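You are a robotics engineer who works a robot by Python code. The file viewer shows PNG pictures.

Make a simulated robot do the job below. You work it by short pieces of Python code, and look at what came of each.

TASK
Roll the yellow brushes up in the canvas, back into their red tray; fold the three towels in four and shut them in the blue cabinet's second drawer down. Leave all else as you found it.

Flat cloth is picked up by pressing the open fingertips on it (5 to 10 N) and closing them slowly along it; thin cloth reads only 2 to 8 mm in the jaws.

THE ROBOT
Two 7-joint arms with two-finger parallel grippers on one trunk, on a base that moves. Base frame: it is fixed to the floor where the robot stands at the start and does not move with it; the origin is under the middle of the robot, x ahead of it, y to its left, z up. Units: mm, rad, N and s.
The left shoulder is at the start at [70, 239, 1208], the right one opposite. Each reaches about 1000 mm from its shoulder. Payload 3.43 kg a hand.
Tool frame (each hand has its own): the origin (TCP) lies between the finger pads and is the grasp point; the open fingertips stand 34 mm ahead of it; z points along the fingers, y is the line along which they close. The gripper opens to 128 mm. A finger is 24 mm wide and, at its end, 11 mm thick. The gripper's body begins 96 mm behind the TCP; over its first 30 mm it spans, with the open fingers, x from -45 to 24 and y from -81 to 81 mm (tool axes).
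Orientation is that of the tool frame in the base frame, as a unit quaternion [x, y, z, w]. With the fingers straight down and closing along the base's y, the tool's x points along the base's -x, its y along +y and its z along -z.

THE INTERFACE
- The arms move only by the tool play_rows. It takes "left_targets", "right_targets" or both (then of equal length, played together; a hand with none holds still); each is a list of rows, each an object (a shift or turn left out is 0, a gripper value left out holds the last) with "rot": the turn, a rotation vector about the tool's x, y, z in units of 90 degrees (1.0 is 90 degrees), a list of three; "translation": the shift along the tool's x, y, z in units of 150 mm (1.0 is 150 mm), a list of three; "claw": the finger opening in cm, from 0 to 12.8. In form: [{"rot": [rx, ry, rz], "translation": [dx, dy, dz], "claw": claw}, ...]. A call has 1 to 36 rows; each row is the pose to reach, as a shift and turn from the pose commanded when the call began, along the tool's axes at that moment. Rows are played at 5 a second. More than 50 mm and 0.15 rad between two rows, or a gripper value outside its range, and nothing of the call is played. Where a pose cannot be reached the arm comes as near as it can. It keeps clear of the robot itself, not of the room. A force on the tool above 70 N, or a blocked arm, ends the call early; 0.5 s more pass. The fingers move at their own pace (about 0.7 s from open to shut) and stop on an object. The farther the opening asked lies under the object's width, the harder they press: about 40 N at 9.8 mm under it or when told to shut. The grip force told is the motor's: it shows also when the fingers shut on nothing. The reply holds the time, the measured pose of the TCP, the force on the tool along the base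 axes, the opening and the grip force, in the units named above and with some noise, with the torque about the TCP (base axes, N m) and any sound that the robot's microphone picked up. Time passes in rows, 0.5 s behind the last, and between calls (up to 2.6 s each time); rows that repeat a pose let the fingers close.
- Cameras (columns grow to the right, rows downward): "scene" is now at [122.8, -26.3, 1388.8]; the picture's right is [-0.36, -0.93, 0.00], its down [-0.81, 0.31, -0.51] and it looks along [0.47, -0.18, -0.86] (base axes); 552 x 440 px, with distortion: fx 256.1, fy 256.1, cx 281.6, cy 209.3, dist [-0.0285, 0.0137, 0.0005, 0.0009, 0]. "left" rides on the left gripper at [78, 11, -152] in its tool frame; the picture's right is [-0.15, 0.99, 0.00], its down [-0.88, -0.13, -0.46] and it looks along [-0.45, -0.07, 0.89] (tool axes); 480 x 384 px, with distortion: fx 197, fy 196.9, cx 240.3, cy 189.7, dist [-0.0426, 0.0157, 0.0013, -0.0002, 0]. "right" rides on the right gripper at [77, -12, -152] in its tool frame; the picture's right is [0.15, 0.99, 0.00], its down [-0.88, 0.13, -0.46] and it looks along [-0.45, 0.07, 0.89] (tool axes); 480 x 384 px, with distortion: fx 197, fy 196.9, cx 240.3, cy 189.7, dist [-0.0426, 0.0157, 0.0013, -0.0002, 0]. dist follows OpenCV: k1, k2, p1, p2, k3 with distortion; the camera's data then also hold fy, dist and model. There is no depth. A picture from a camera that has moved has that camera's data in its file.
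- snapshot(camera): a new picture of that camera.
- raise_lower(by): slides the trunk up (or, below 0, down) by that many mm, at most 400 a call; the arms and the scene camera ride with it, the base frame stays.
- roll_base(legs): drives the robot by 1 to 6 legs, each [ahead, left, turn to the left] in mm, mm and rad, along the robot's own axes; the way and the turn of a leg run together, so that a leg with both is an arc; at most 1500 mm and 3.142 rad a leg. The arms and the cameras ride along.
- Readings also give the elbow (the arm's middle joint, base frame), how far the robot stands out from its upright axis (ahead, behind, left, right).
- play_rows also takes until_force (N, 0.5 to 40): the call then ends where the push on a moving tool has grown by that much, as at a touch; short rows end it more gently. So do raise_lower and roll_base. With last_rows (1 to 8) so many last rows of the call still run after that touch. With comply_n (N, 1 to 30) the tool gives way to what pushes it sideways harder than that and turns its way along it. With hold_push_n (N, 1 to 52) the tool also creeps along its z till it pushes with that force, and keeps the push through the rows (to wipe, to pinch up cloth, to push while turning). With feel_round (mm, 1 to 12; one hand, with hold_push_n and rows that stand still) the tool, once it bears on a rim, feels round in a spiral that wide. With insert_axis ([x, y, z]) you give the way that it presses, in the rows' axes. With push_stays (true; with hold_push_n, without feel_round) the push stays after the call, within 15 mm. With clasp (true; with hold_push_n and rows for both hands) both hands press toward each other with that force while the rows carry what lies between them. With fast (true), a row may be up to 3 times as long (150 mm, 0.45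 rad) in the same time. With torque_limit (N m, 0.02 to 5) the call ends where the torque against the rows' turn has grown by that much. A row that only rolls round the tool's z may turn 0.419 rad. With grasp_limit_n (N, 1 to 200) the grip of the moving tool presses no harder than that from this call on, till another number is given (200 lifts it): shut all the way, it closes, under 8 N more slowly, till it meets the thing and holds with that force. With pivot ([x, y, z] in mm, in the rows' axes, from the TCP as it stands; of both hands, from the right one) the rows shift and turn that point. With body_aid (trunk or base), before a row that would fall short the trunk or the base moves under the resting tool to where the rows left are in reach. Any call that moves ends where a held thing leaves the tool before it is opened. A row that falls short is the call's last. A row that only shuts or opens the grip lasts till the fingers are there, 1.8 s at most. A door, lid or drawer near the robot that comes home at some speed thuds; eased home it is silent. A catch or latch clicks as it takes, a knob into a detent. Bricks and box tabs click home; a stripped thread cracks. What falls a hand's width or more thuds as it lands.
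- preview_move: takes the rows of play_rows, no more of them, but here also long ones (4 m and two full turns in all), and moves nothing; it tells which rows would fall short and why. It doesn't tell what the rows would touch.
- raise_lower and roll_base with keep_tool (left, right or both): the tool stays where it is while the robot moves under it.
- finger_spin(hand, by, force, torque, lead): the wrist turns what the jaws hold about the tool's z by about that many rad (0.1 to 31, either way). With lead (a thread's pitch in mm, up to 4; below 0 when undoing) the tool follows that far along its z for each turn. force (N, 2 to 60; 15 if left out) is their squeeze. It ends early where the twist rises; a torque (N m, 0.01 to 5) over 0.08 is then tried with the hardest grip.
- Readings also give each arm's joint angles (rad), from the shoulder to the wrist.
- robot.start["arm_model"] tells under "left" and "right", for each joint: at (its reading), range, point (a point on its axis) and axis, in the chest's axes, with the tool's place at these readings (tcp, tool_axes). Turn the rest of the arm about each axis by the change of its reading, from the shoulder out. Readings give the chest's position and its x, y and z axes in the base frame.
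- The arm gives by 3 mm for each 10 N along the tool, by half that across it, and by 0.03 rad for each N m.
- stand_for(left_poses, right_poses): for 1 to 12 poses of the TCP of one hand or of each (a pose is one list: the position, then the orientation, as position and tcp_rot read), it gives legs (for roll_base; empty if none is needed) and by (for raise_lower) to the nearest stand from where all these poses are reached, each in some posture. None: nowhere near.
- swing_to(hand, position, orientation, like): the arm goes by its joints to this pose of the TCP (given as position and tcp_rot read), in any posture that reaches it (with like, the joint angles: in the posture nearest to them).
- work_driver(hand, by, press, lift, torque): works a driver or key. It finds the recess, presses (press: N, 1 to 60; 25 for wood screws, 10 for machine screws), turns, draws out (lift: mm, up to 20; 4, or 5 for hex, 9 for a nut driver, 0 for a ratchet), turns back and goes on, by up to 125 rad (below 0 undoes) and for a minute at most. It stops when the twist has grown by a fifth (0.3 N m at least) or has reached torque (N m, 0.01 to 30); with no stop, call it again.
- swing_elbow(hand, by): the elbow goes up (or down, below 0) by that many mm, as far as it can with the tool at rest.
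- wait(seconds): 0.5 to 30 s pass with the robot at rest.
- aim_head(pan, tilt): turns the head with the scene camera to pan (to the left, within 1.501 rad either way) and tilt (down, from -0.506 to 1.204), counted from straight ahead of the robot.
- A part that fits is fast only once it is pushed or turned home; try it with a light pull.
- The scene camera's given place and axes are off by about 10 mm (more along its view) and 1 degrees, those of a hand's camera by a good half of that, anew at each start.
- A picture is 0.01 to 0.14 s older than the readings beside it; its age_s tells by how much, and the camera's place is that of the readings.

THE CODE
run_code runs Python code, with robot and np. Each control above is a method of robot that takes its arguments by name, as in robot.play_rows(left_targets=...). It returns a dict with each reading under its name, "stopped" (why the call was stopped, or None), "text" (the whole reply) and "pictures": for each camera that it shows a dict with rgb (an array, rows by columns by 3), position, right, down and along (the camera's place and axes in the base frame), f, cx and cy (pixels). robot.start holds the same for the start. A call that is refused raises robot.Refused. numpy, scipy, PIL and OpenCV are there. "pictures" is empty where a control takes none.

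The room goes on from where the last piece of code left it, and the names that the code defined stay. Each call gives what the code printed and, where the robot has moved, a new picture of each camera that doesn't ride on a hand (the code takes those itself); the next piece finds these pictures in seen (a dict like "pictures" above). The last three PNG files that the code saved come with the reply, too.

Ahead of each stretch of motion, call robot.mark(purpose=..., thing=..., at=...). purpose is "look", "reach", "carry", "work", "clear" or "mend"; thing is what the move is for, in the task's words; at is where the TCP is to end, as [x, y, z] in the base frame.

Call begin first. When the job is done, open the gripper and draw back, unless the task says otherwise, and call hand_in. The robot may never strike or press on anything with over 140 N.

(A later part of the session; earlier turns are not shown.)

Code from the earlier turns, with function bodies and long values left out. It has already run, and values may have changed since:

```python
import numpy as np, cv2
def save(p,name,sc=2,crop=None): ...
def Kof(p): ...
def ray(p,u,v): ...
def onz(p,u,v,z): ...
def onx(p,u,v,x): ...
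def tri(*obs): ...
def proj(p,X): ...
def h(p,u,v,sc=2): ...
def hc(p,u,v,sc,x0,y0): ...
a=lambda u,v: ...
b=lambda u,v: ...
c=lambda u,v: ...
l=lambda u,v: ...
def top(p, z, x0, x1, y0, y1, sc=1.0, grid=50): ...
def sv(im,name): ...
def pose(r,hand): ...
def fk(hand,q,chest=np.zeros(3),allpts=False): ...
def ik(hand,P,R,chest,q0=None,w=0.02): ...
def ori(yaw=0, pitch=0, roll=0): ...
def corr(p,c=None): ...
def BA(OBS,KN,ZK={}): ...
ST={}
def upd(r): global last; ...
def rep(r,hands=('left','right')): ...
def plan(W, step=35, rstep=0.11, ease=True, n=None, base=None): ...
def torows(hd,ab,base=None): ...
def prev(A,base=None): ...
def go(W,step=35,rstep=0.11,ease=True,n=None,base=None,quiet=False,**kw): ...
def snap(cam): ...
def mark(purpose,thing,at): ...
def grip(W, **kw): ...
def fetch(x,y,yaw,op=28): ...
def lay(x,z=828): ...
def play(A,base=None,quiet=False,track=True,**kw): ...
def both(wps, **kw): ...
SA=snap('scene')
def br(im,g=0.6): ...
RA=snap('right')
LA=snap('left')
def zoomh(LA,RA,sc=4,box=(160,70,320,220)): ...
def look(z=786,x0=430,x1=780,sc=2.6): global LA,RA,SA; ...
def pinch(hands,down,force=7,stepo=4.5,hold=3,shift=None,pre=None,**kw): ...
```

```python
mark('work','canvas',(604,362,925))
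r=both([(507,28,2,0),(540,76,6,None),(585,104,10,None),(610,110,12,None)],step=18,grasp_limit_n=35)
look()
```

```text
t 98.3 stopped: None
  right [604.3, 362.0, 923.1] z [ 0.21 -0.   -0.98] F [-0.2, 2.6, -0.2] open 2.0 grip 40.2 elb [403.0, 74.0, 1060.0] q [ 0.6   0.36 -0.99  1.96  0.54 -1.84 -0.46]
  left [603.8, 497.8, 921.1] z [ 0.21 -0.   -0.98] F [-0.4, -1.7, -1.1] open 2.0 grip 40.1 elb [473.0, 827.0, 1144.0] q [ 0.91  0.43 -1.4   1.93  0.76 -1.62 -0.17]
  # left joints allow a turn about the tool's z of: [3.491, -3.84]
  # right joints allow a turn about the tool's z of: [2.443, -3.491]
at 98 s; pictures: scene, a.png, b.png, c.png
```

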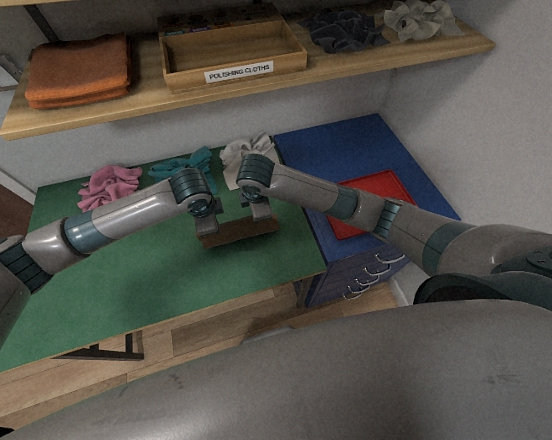

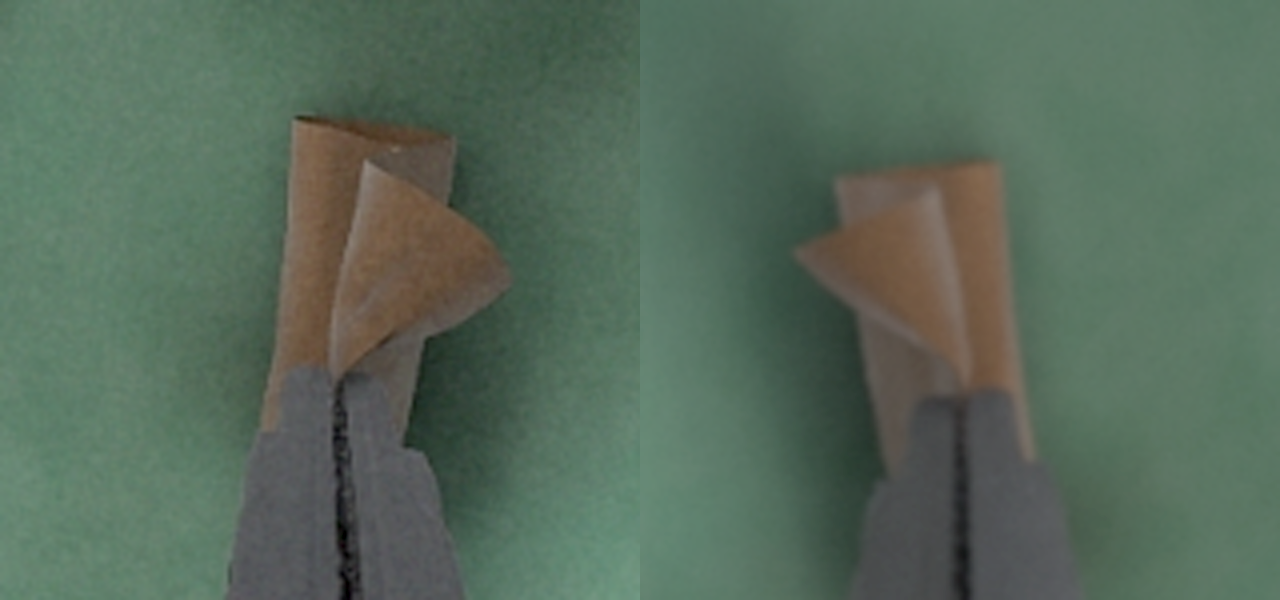

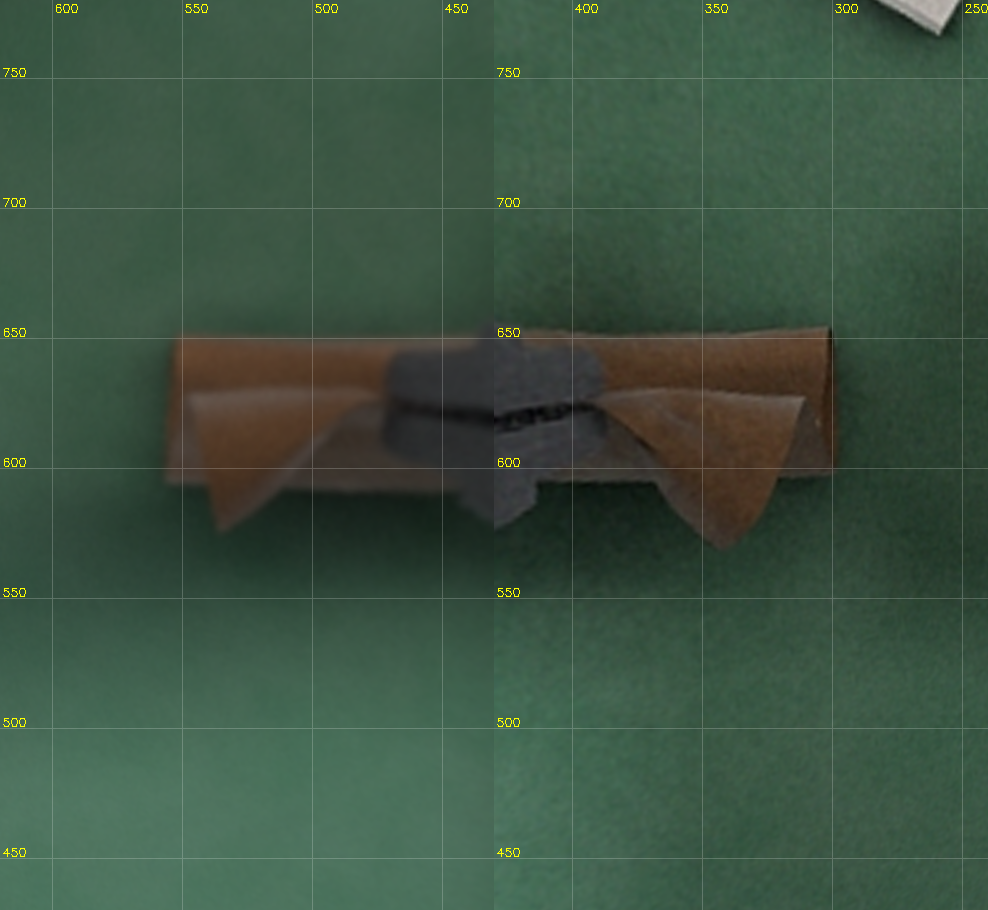

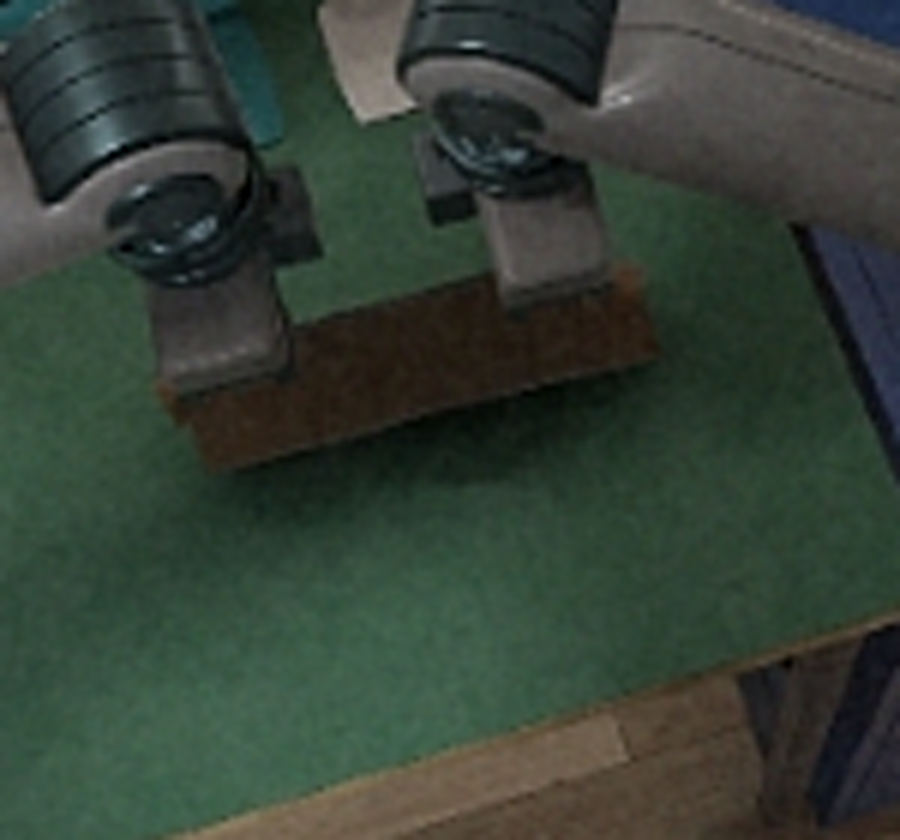

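```python
mark('work','canvas',(694,362,830))
r=both([(655,90,12,None),(686,52,8,None),(696,17,3,None)],step=18)
look(z=790)
```

```text
t 100.9 stopped: None
  right [695.3, 361.9, 831.2] z [ 0.06  0.   -1.  ] F [-0.1, 3.7, 0.3] open 2.0 grip 40.2 elb [440.0, 122.0, 1075.0] q [ 0.69  0.24 -0.98  1.38  0.65 -1.59 -0.72]
  left [695.2, 497.9, 830.0] z [ 0.05 -0.   -1.  ] F [0.9, -3.9, 0.2] open 2.0 grip 40.3 elb [488.0, 770.0, 1135.0] q [ 0.91  0.29 -1.37  1.35  0.91 -1.4  -0.52]
  # left joints allow a turn about the tool's z of: [2.618, -4.189]
  # right joints allow a turn about the tool's z of: [2.967, -2.618]
at 101 s; pictures: scene, a.png, b.png, c.png
```

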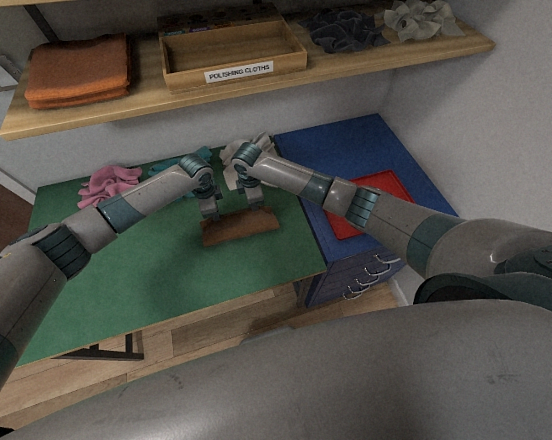

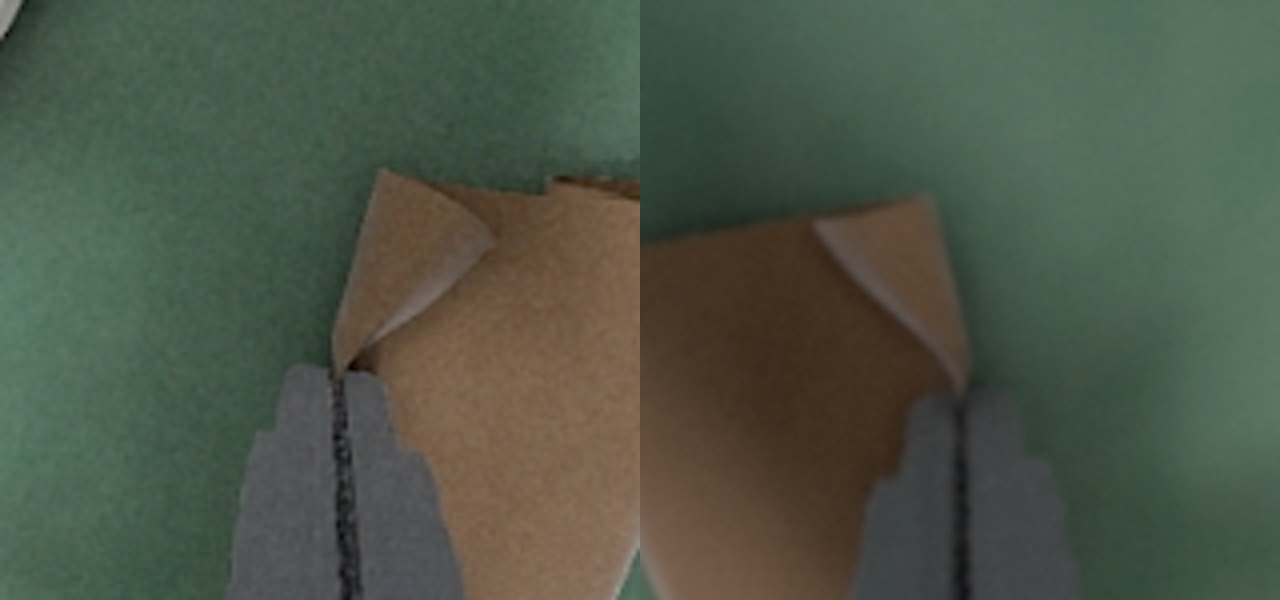

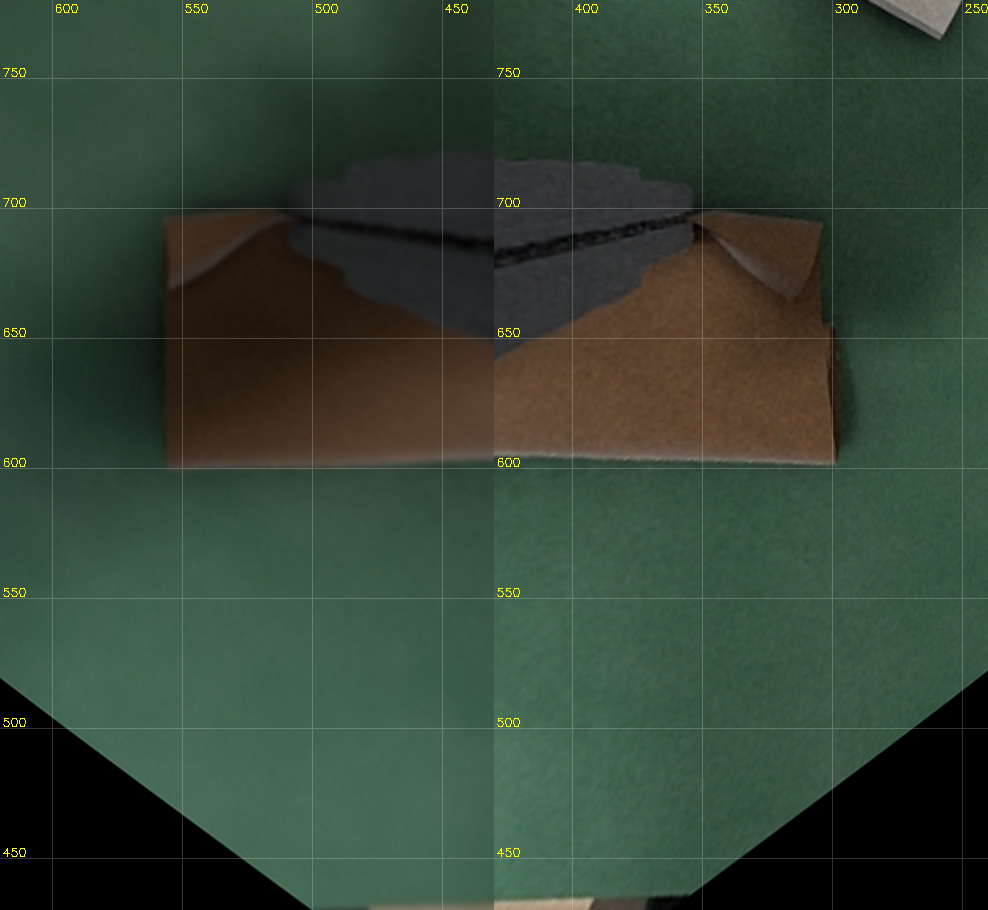

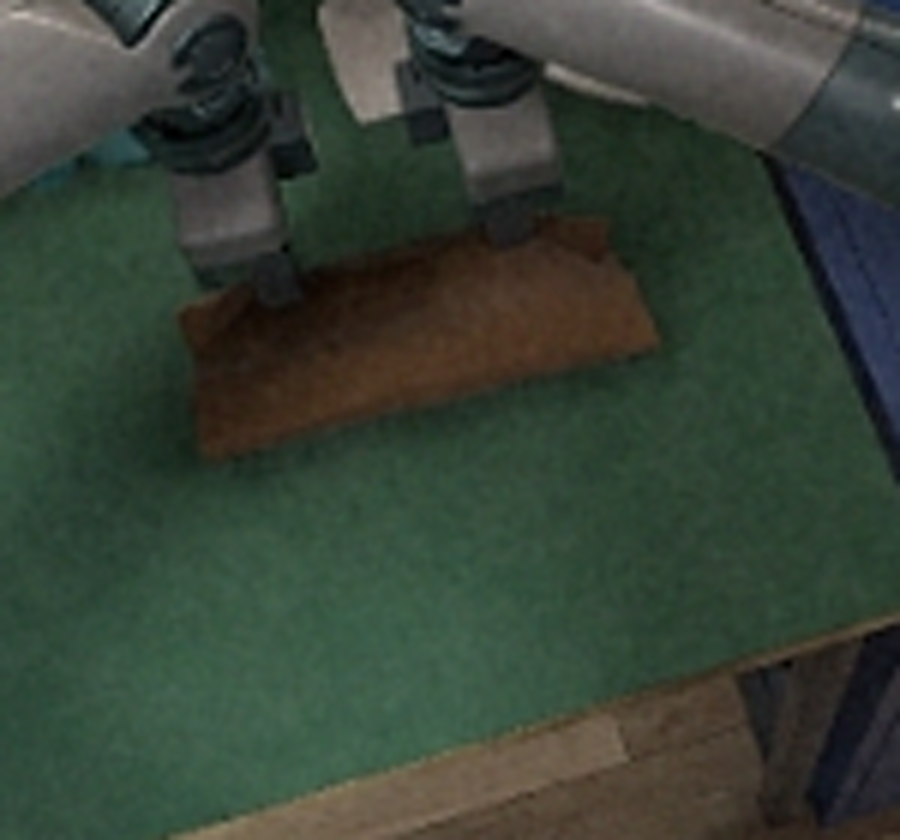

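```python
r=both([(698,7,0,None)],step=10,quiet=True)
mark('clear','canvas',(698,362,822))
grip({'right':(22,None),'left':(22,None)},quiet=True)
mark('reach','canvas roll',(629,430,818))
A=plan({'right':[((704,362,862),ori(90),40),((660,400,868),ori(90),66),((630,430,850),ori(90),68)],
        'left':[((704,498,862),ori(-90),40),((665,580,875),ori(-90),50),((620,680,880),ori(-90),50)]},step=35)
r=play(A)
look(z=790)
save(LA,'c.png',2)
```

```text
t 105.1 stopped: None
  right [630.5, 429.7, 848.6] z [-0. -0. -1.] F [0.0, 0.1, 0.7] open 69.0 grip 0.1 elb [428.0, 156.0, 1060.0] q [ 0.65  0.16 -1.02  1.51  0.63 -1.73 -0.57]
  left [620.3, 680.6, 878.7] z [ 0. -0. -1.] F [0.9, -0.6, -0.2] open 50.0 grip 0.1 elb [413.0, 945.0, 1177.0] q [ 0.86  0.74 -1.31  1.78  1.02 -1.44 -0.57]
  # left joints allow a turn about the tool's z of: [2.618, -4.189]
  # right joints allow a turn about the tool's z of: [2.269, -2.793]
at 105 s; pictures: scene, a.png, b.png, c.png
```

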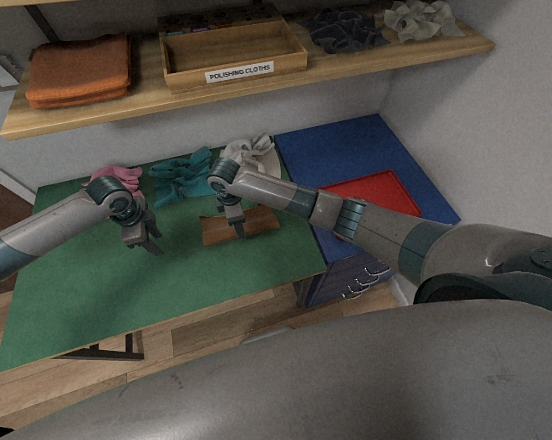

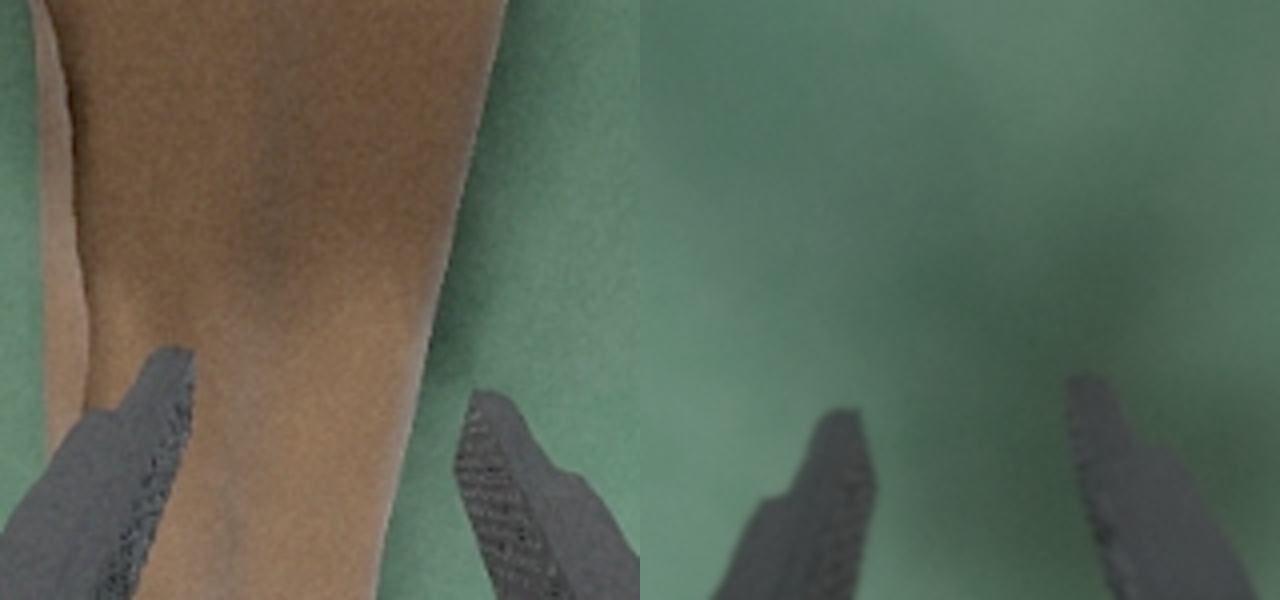

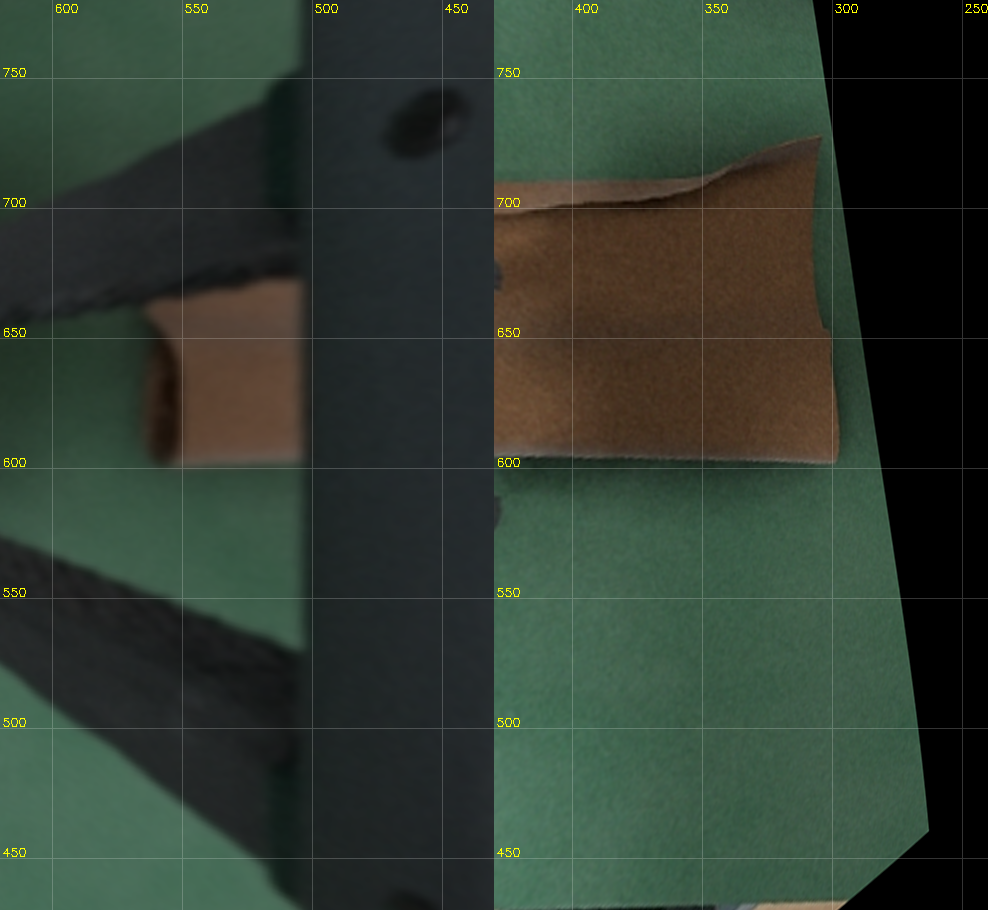

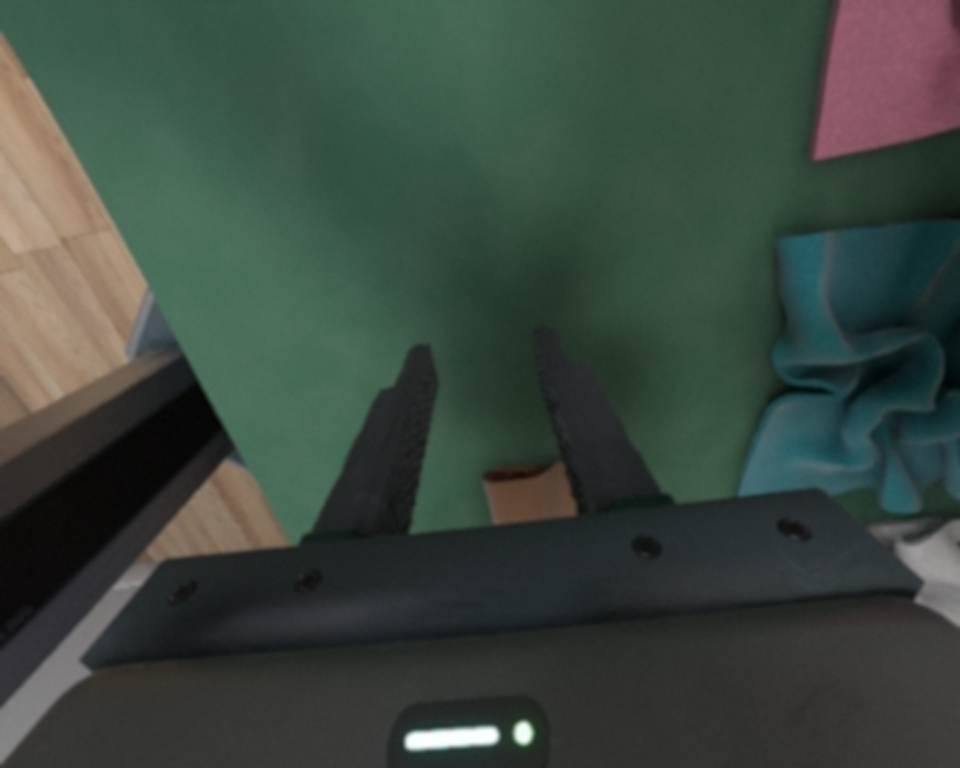

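```python
go({'right':[((630,430,818),ori(90),63)]},step=14,quiet=True)
mark('work','canvas roll',(630,430,818))
p=ST['right']['p'];R=ST['right']['R']
r=play({'right':[(p,R,o) for o in(57,51,45,39,33,33)]},grasp_limit_n=15)
look(z=790)
save(RA,'c.png',2)
```

```text
t 109.7 stopped: None
  right [630.6, 429.7, 817.8] z [-0. -0. -1.] F [0.4, 0.6, 0.2] open 33.0 grip 0.2 elb [422.0, 161.0, 1054.0] q [ 0.63  0.15 -1.04  1.44  0.61 -1.66 -0.59]
  # right joints allow a turn about the tool's z of: [2.269, -2.793]
at 110 s; pictures: scene, a.png, b.png, c.png
```

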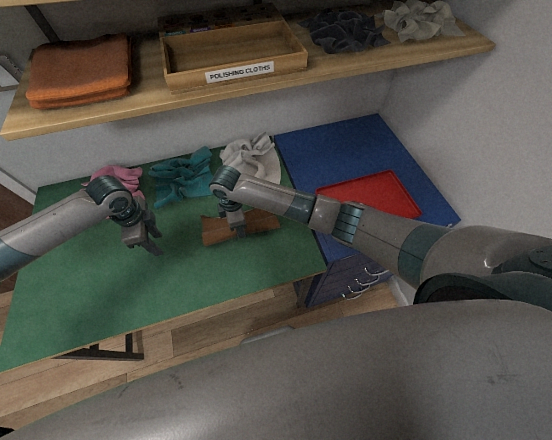

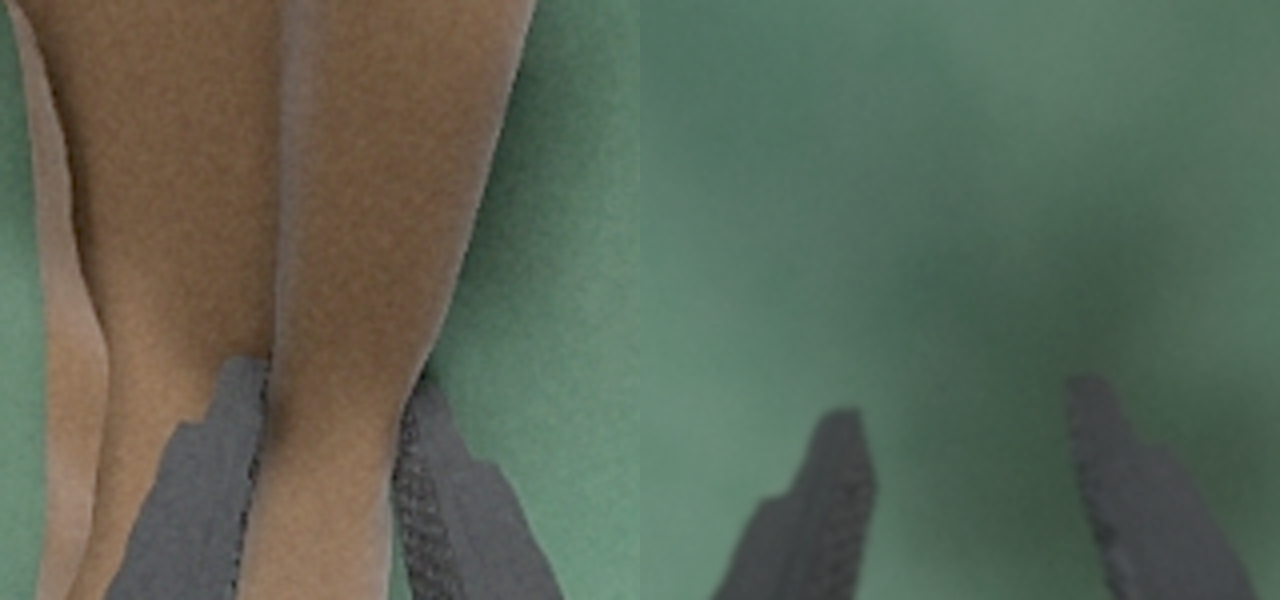

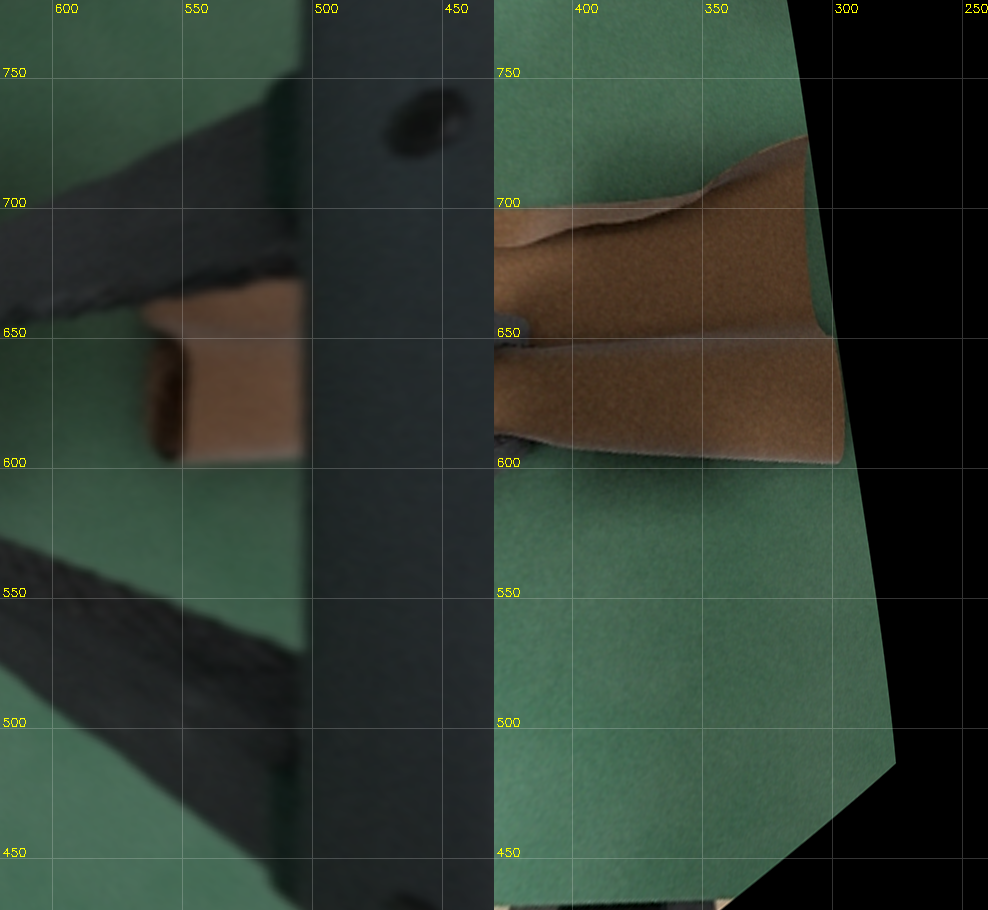

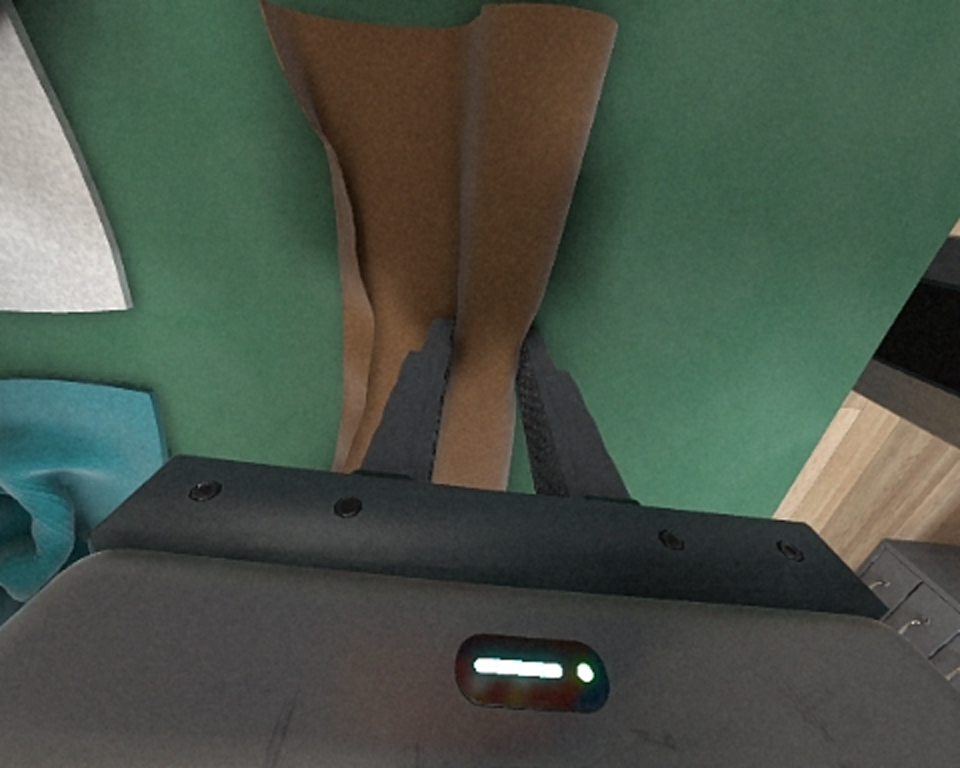

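```python
p=ST['right']['p'];R=ST['right']['R']
r=play({'right':[(p,R,o) for o in(28,23,18,18)]},grasp_limit_n=12)
look(z=790)
save(RA,'c.png',2)
```

```text
t 111.5 stopped: None
  right [630.6, 429.7, 819.0] z [-0.   -0.01 -1.  ] F [0.2, 0.2, 3.1] open 22.8 grip 8.9 elb [423.0, 161.0, 1054.0] q [ 0.64  0.15 -1.04  1.44  0.61 -1.66 -0.59]
  # right joints allow a turn about the tool's z of: [2.269, -2.793]
at 112 s; pictures: scene, a.png, b.png, c.png
```

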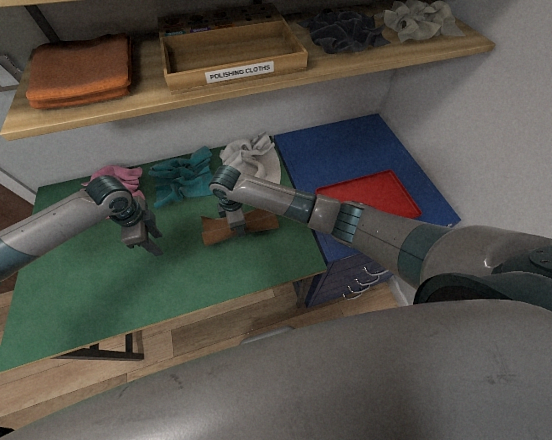

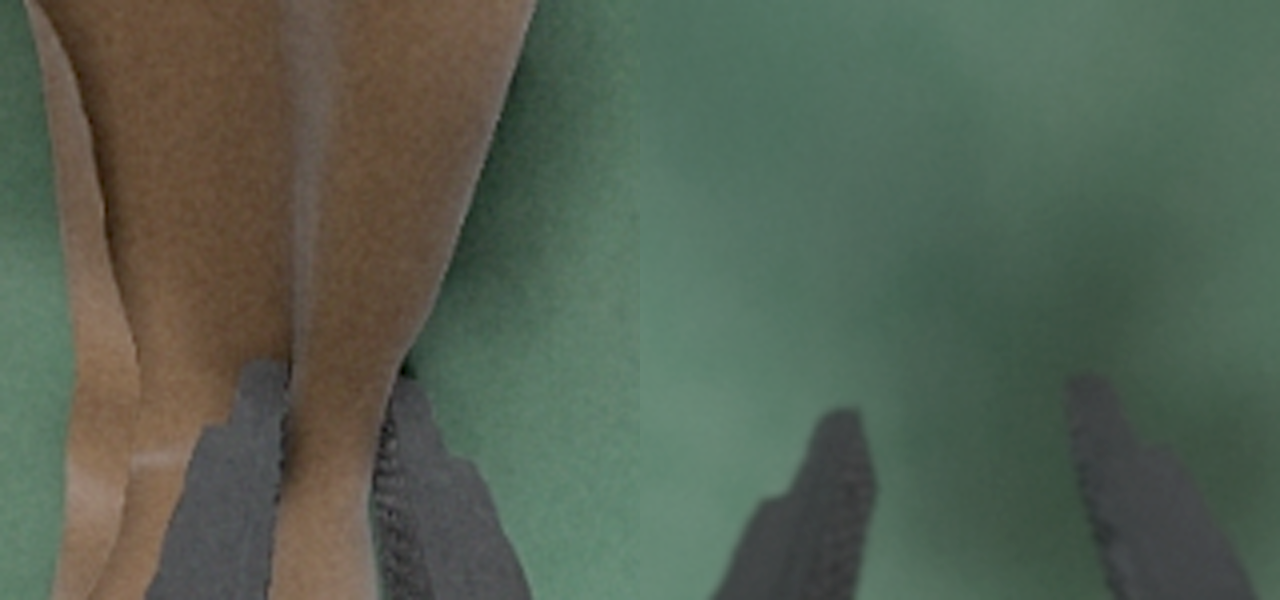

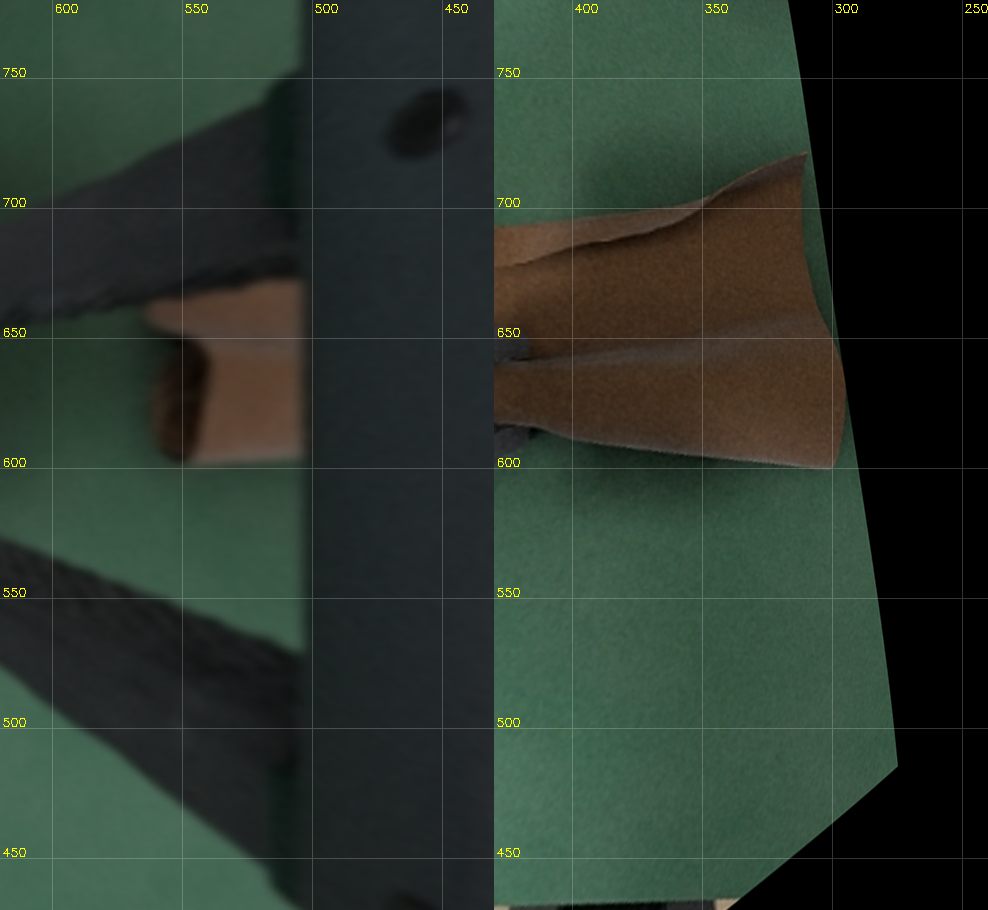

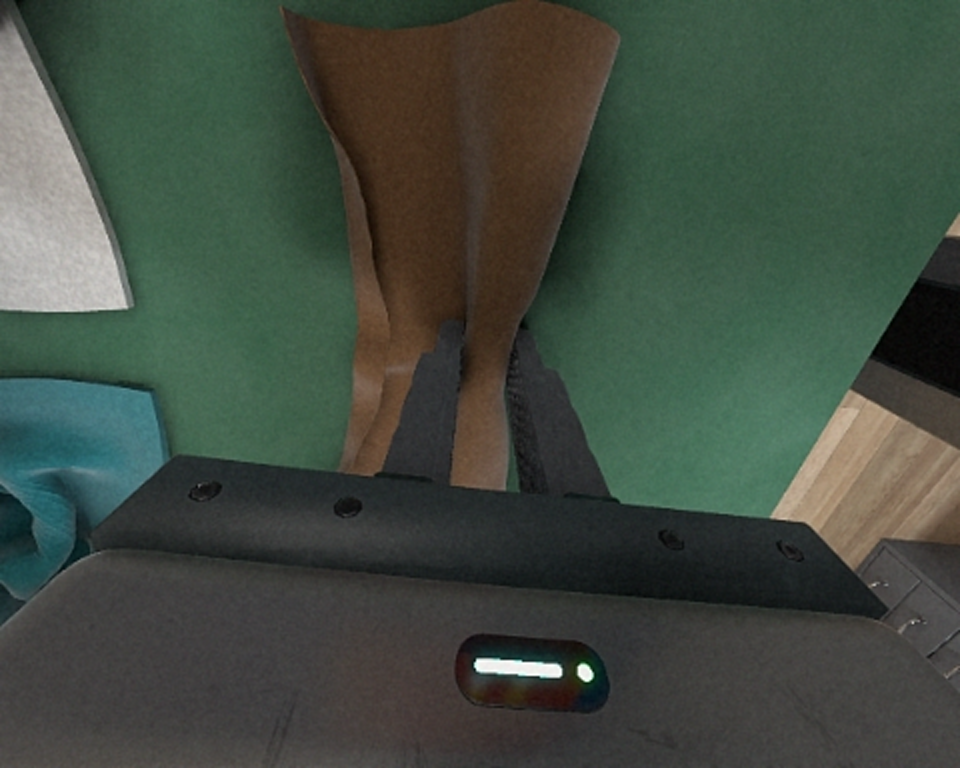

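```python
mark('carry','canvas roll',(560,-38,900))
p=ST['right']['p'];R=ST['right']['R']
r=play({'right':[(p+[0,0,1],R,8)]},grasp_limit_n=10)
r=go({'right':[((630,428,850),None),((618,400,905),ori(90,8))]},step=16)
look(z=790)
save(RA,'b.png',2);save(LA,'a.png',2)
```

```text
t 112.1 stopped: None
  right [630.6, 429.7, 819.0] z [-0.   -0.01 -1.  ] F [0.4, 0.2, 3.2] open 22.8 grip 8.9 elb [423.0, 161.0, 1054.0] q [ 0.64  0.15 -1.04  1.44  0.61 -1.66 -0.59]
  # right joints allow a turn about the tool's z of: [2.269, -2.793]
t 113.7 stopped: stopped in row 6 (right hand): the held thing left the tool; the commanded pose is now the measured one
  right [623.5, 414.3, 884.5] z [ 0.09 -0.   -1.  ] F [0.5, 0.5, 0.1] open 8.8 grip 0.1 elb [424.0, 130.0, 1060.0] q [ 0.65  0.22 -1.02  1.69  0.59 -1.78 -0.51]
  # right joints allow a turn about the tool's z of: [2.269, -2.967]
  # stopped in row 6 (right hand): the held thing left the tool; the commanded pose is now the measured one
at 114 s; pictures: scene, c.png, b.png, a.png
```

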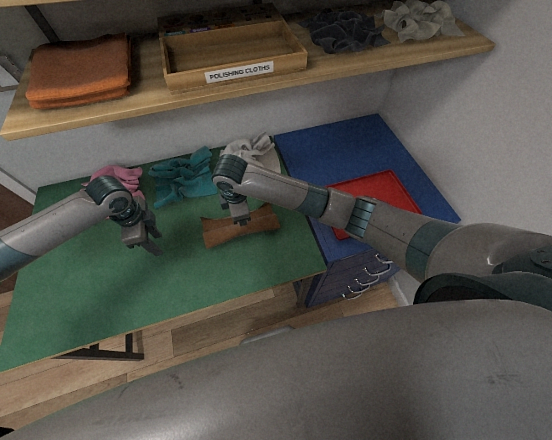

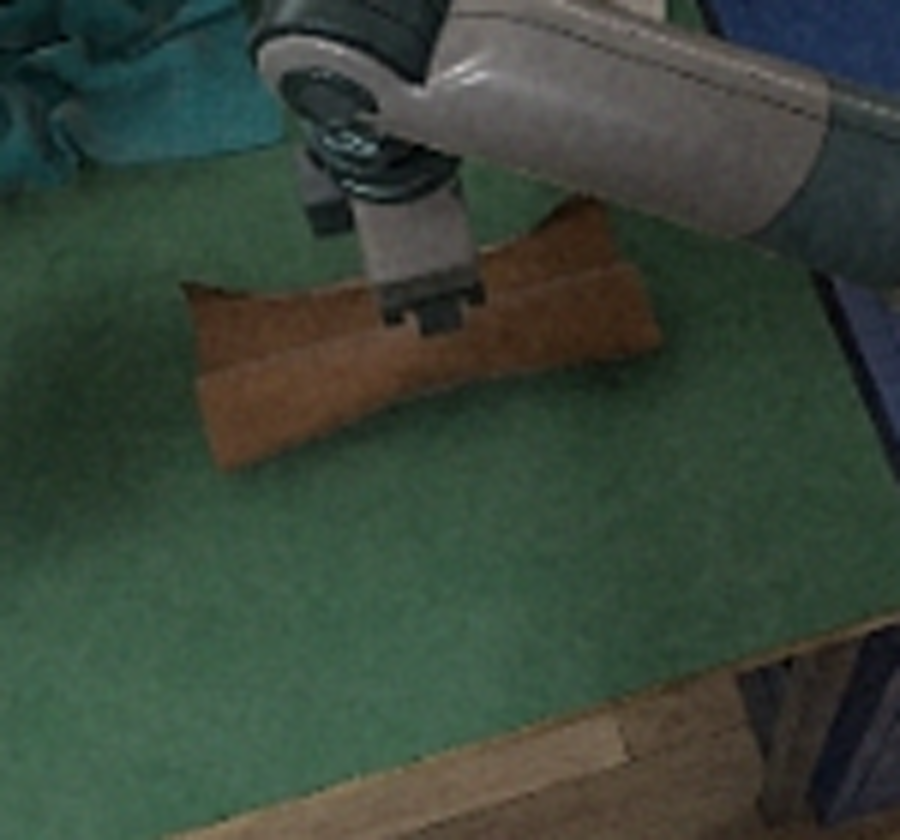

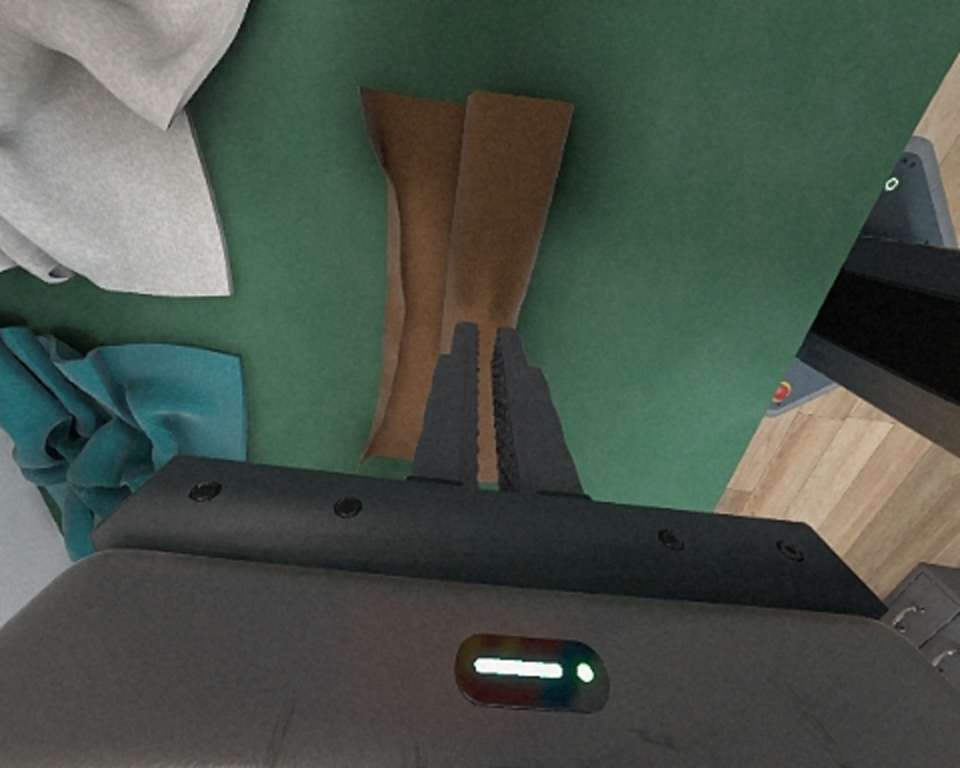

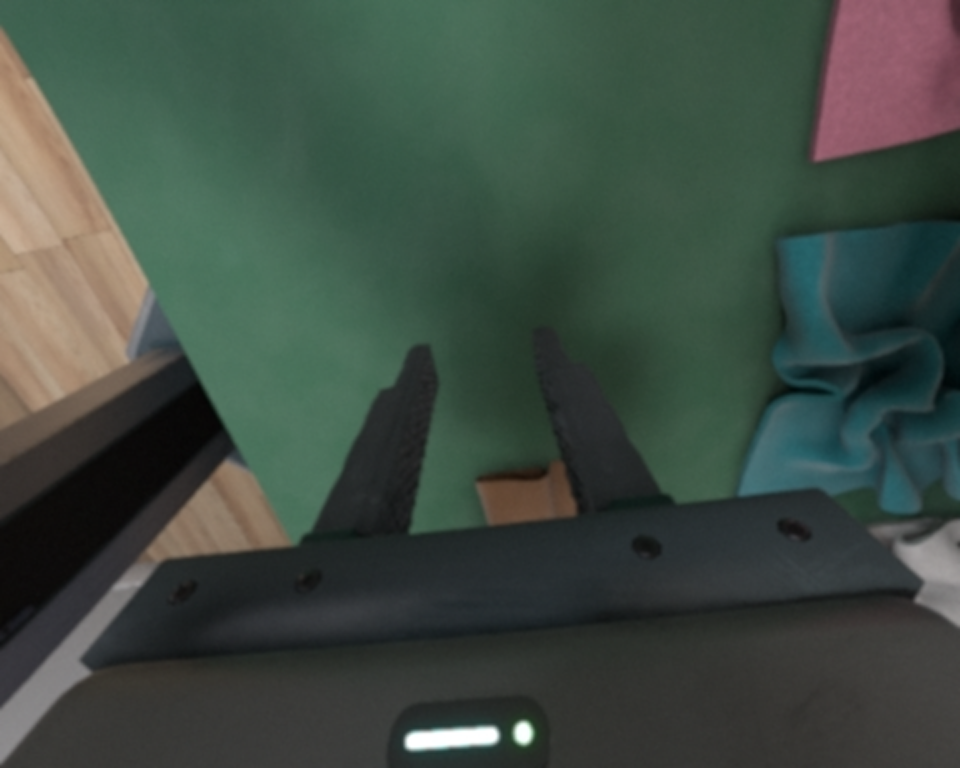

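```python
sv(top(RA,795,560,760,270,590,4),'a.png')
sv(top(SA,795,560,760,270,590,4),'b.png')
sv(np.hstack([br(cv2.resize(LA['rgb'][215:275,225:305],None,fx=8,fy=8,interpolation=cv2.INTER_CUBIC)),br(cv2.resize(RA['rgb'][25:85,170:300],None,fx=8,fy=8,interpolation=cv2.INTER_CUBIC))]),'c.png')
print(tri(h(RA,574,103),hc(SA,662,341,6,170,170)),tri(h(RA,473,92),hc(SA,630,262,6,170,170)),tri(h(RA,360,87),hc(SA,598,198,6,170,170)))
print(tri(h(LA,476,480),hc(SA,222,471,6,170,170)),tri(h(LA,548,476),hc(SA,197,378,6,170,170)))
```

```text
(array([602.01, 296.74, 796.65]), [1.1, 1.1]) (array([652.33, 301.05, 806.46]), [0.6, 0.6]) (array([719.51, 302.74, 777.41]), [0.0, 0.0])
(array([595.66, 551.27, 787.4 ]), [1.3, 1.3]) (array([651.64, 555.32, 796.71]), [1.2, 1.2])
at 114 s; pictures: a.png, b.png, c.png
```

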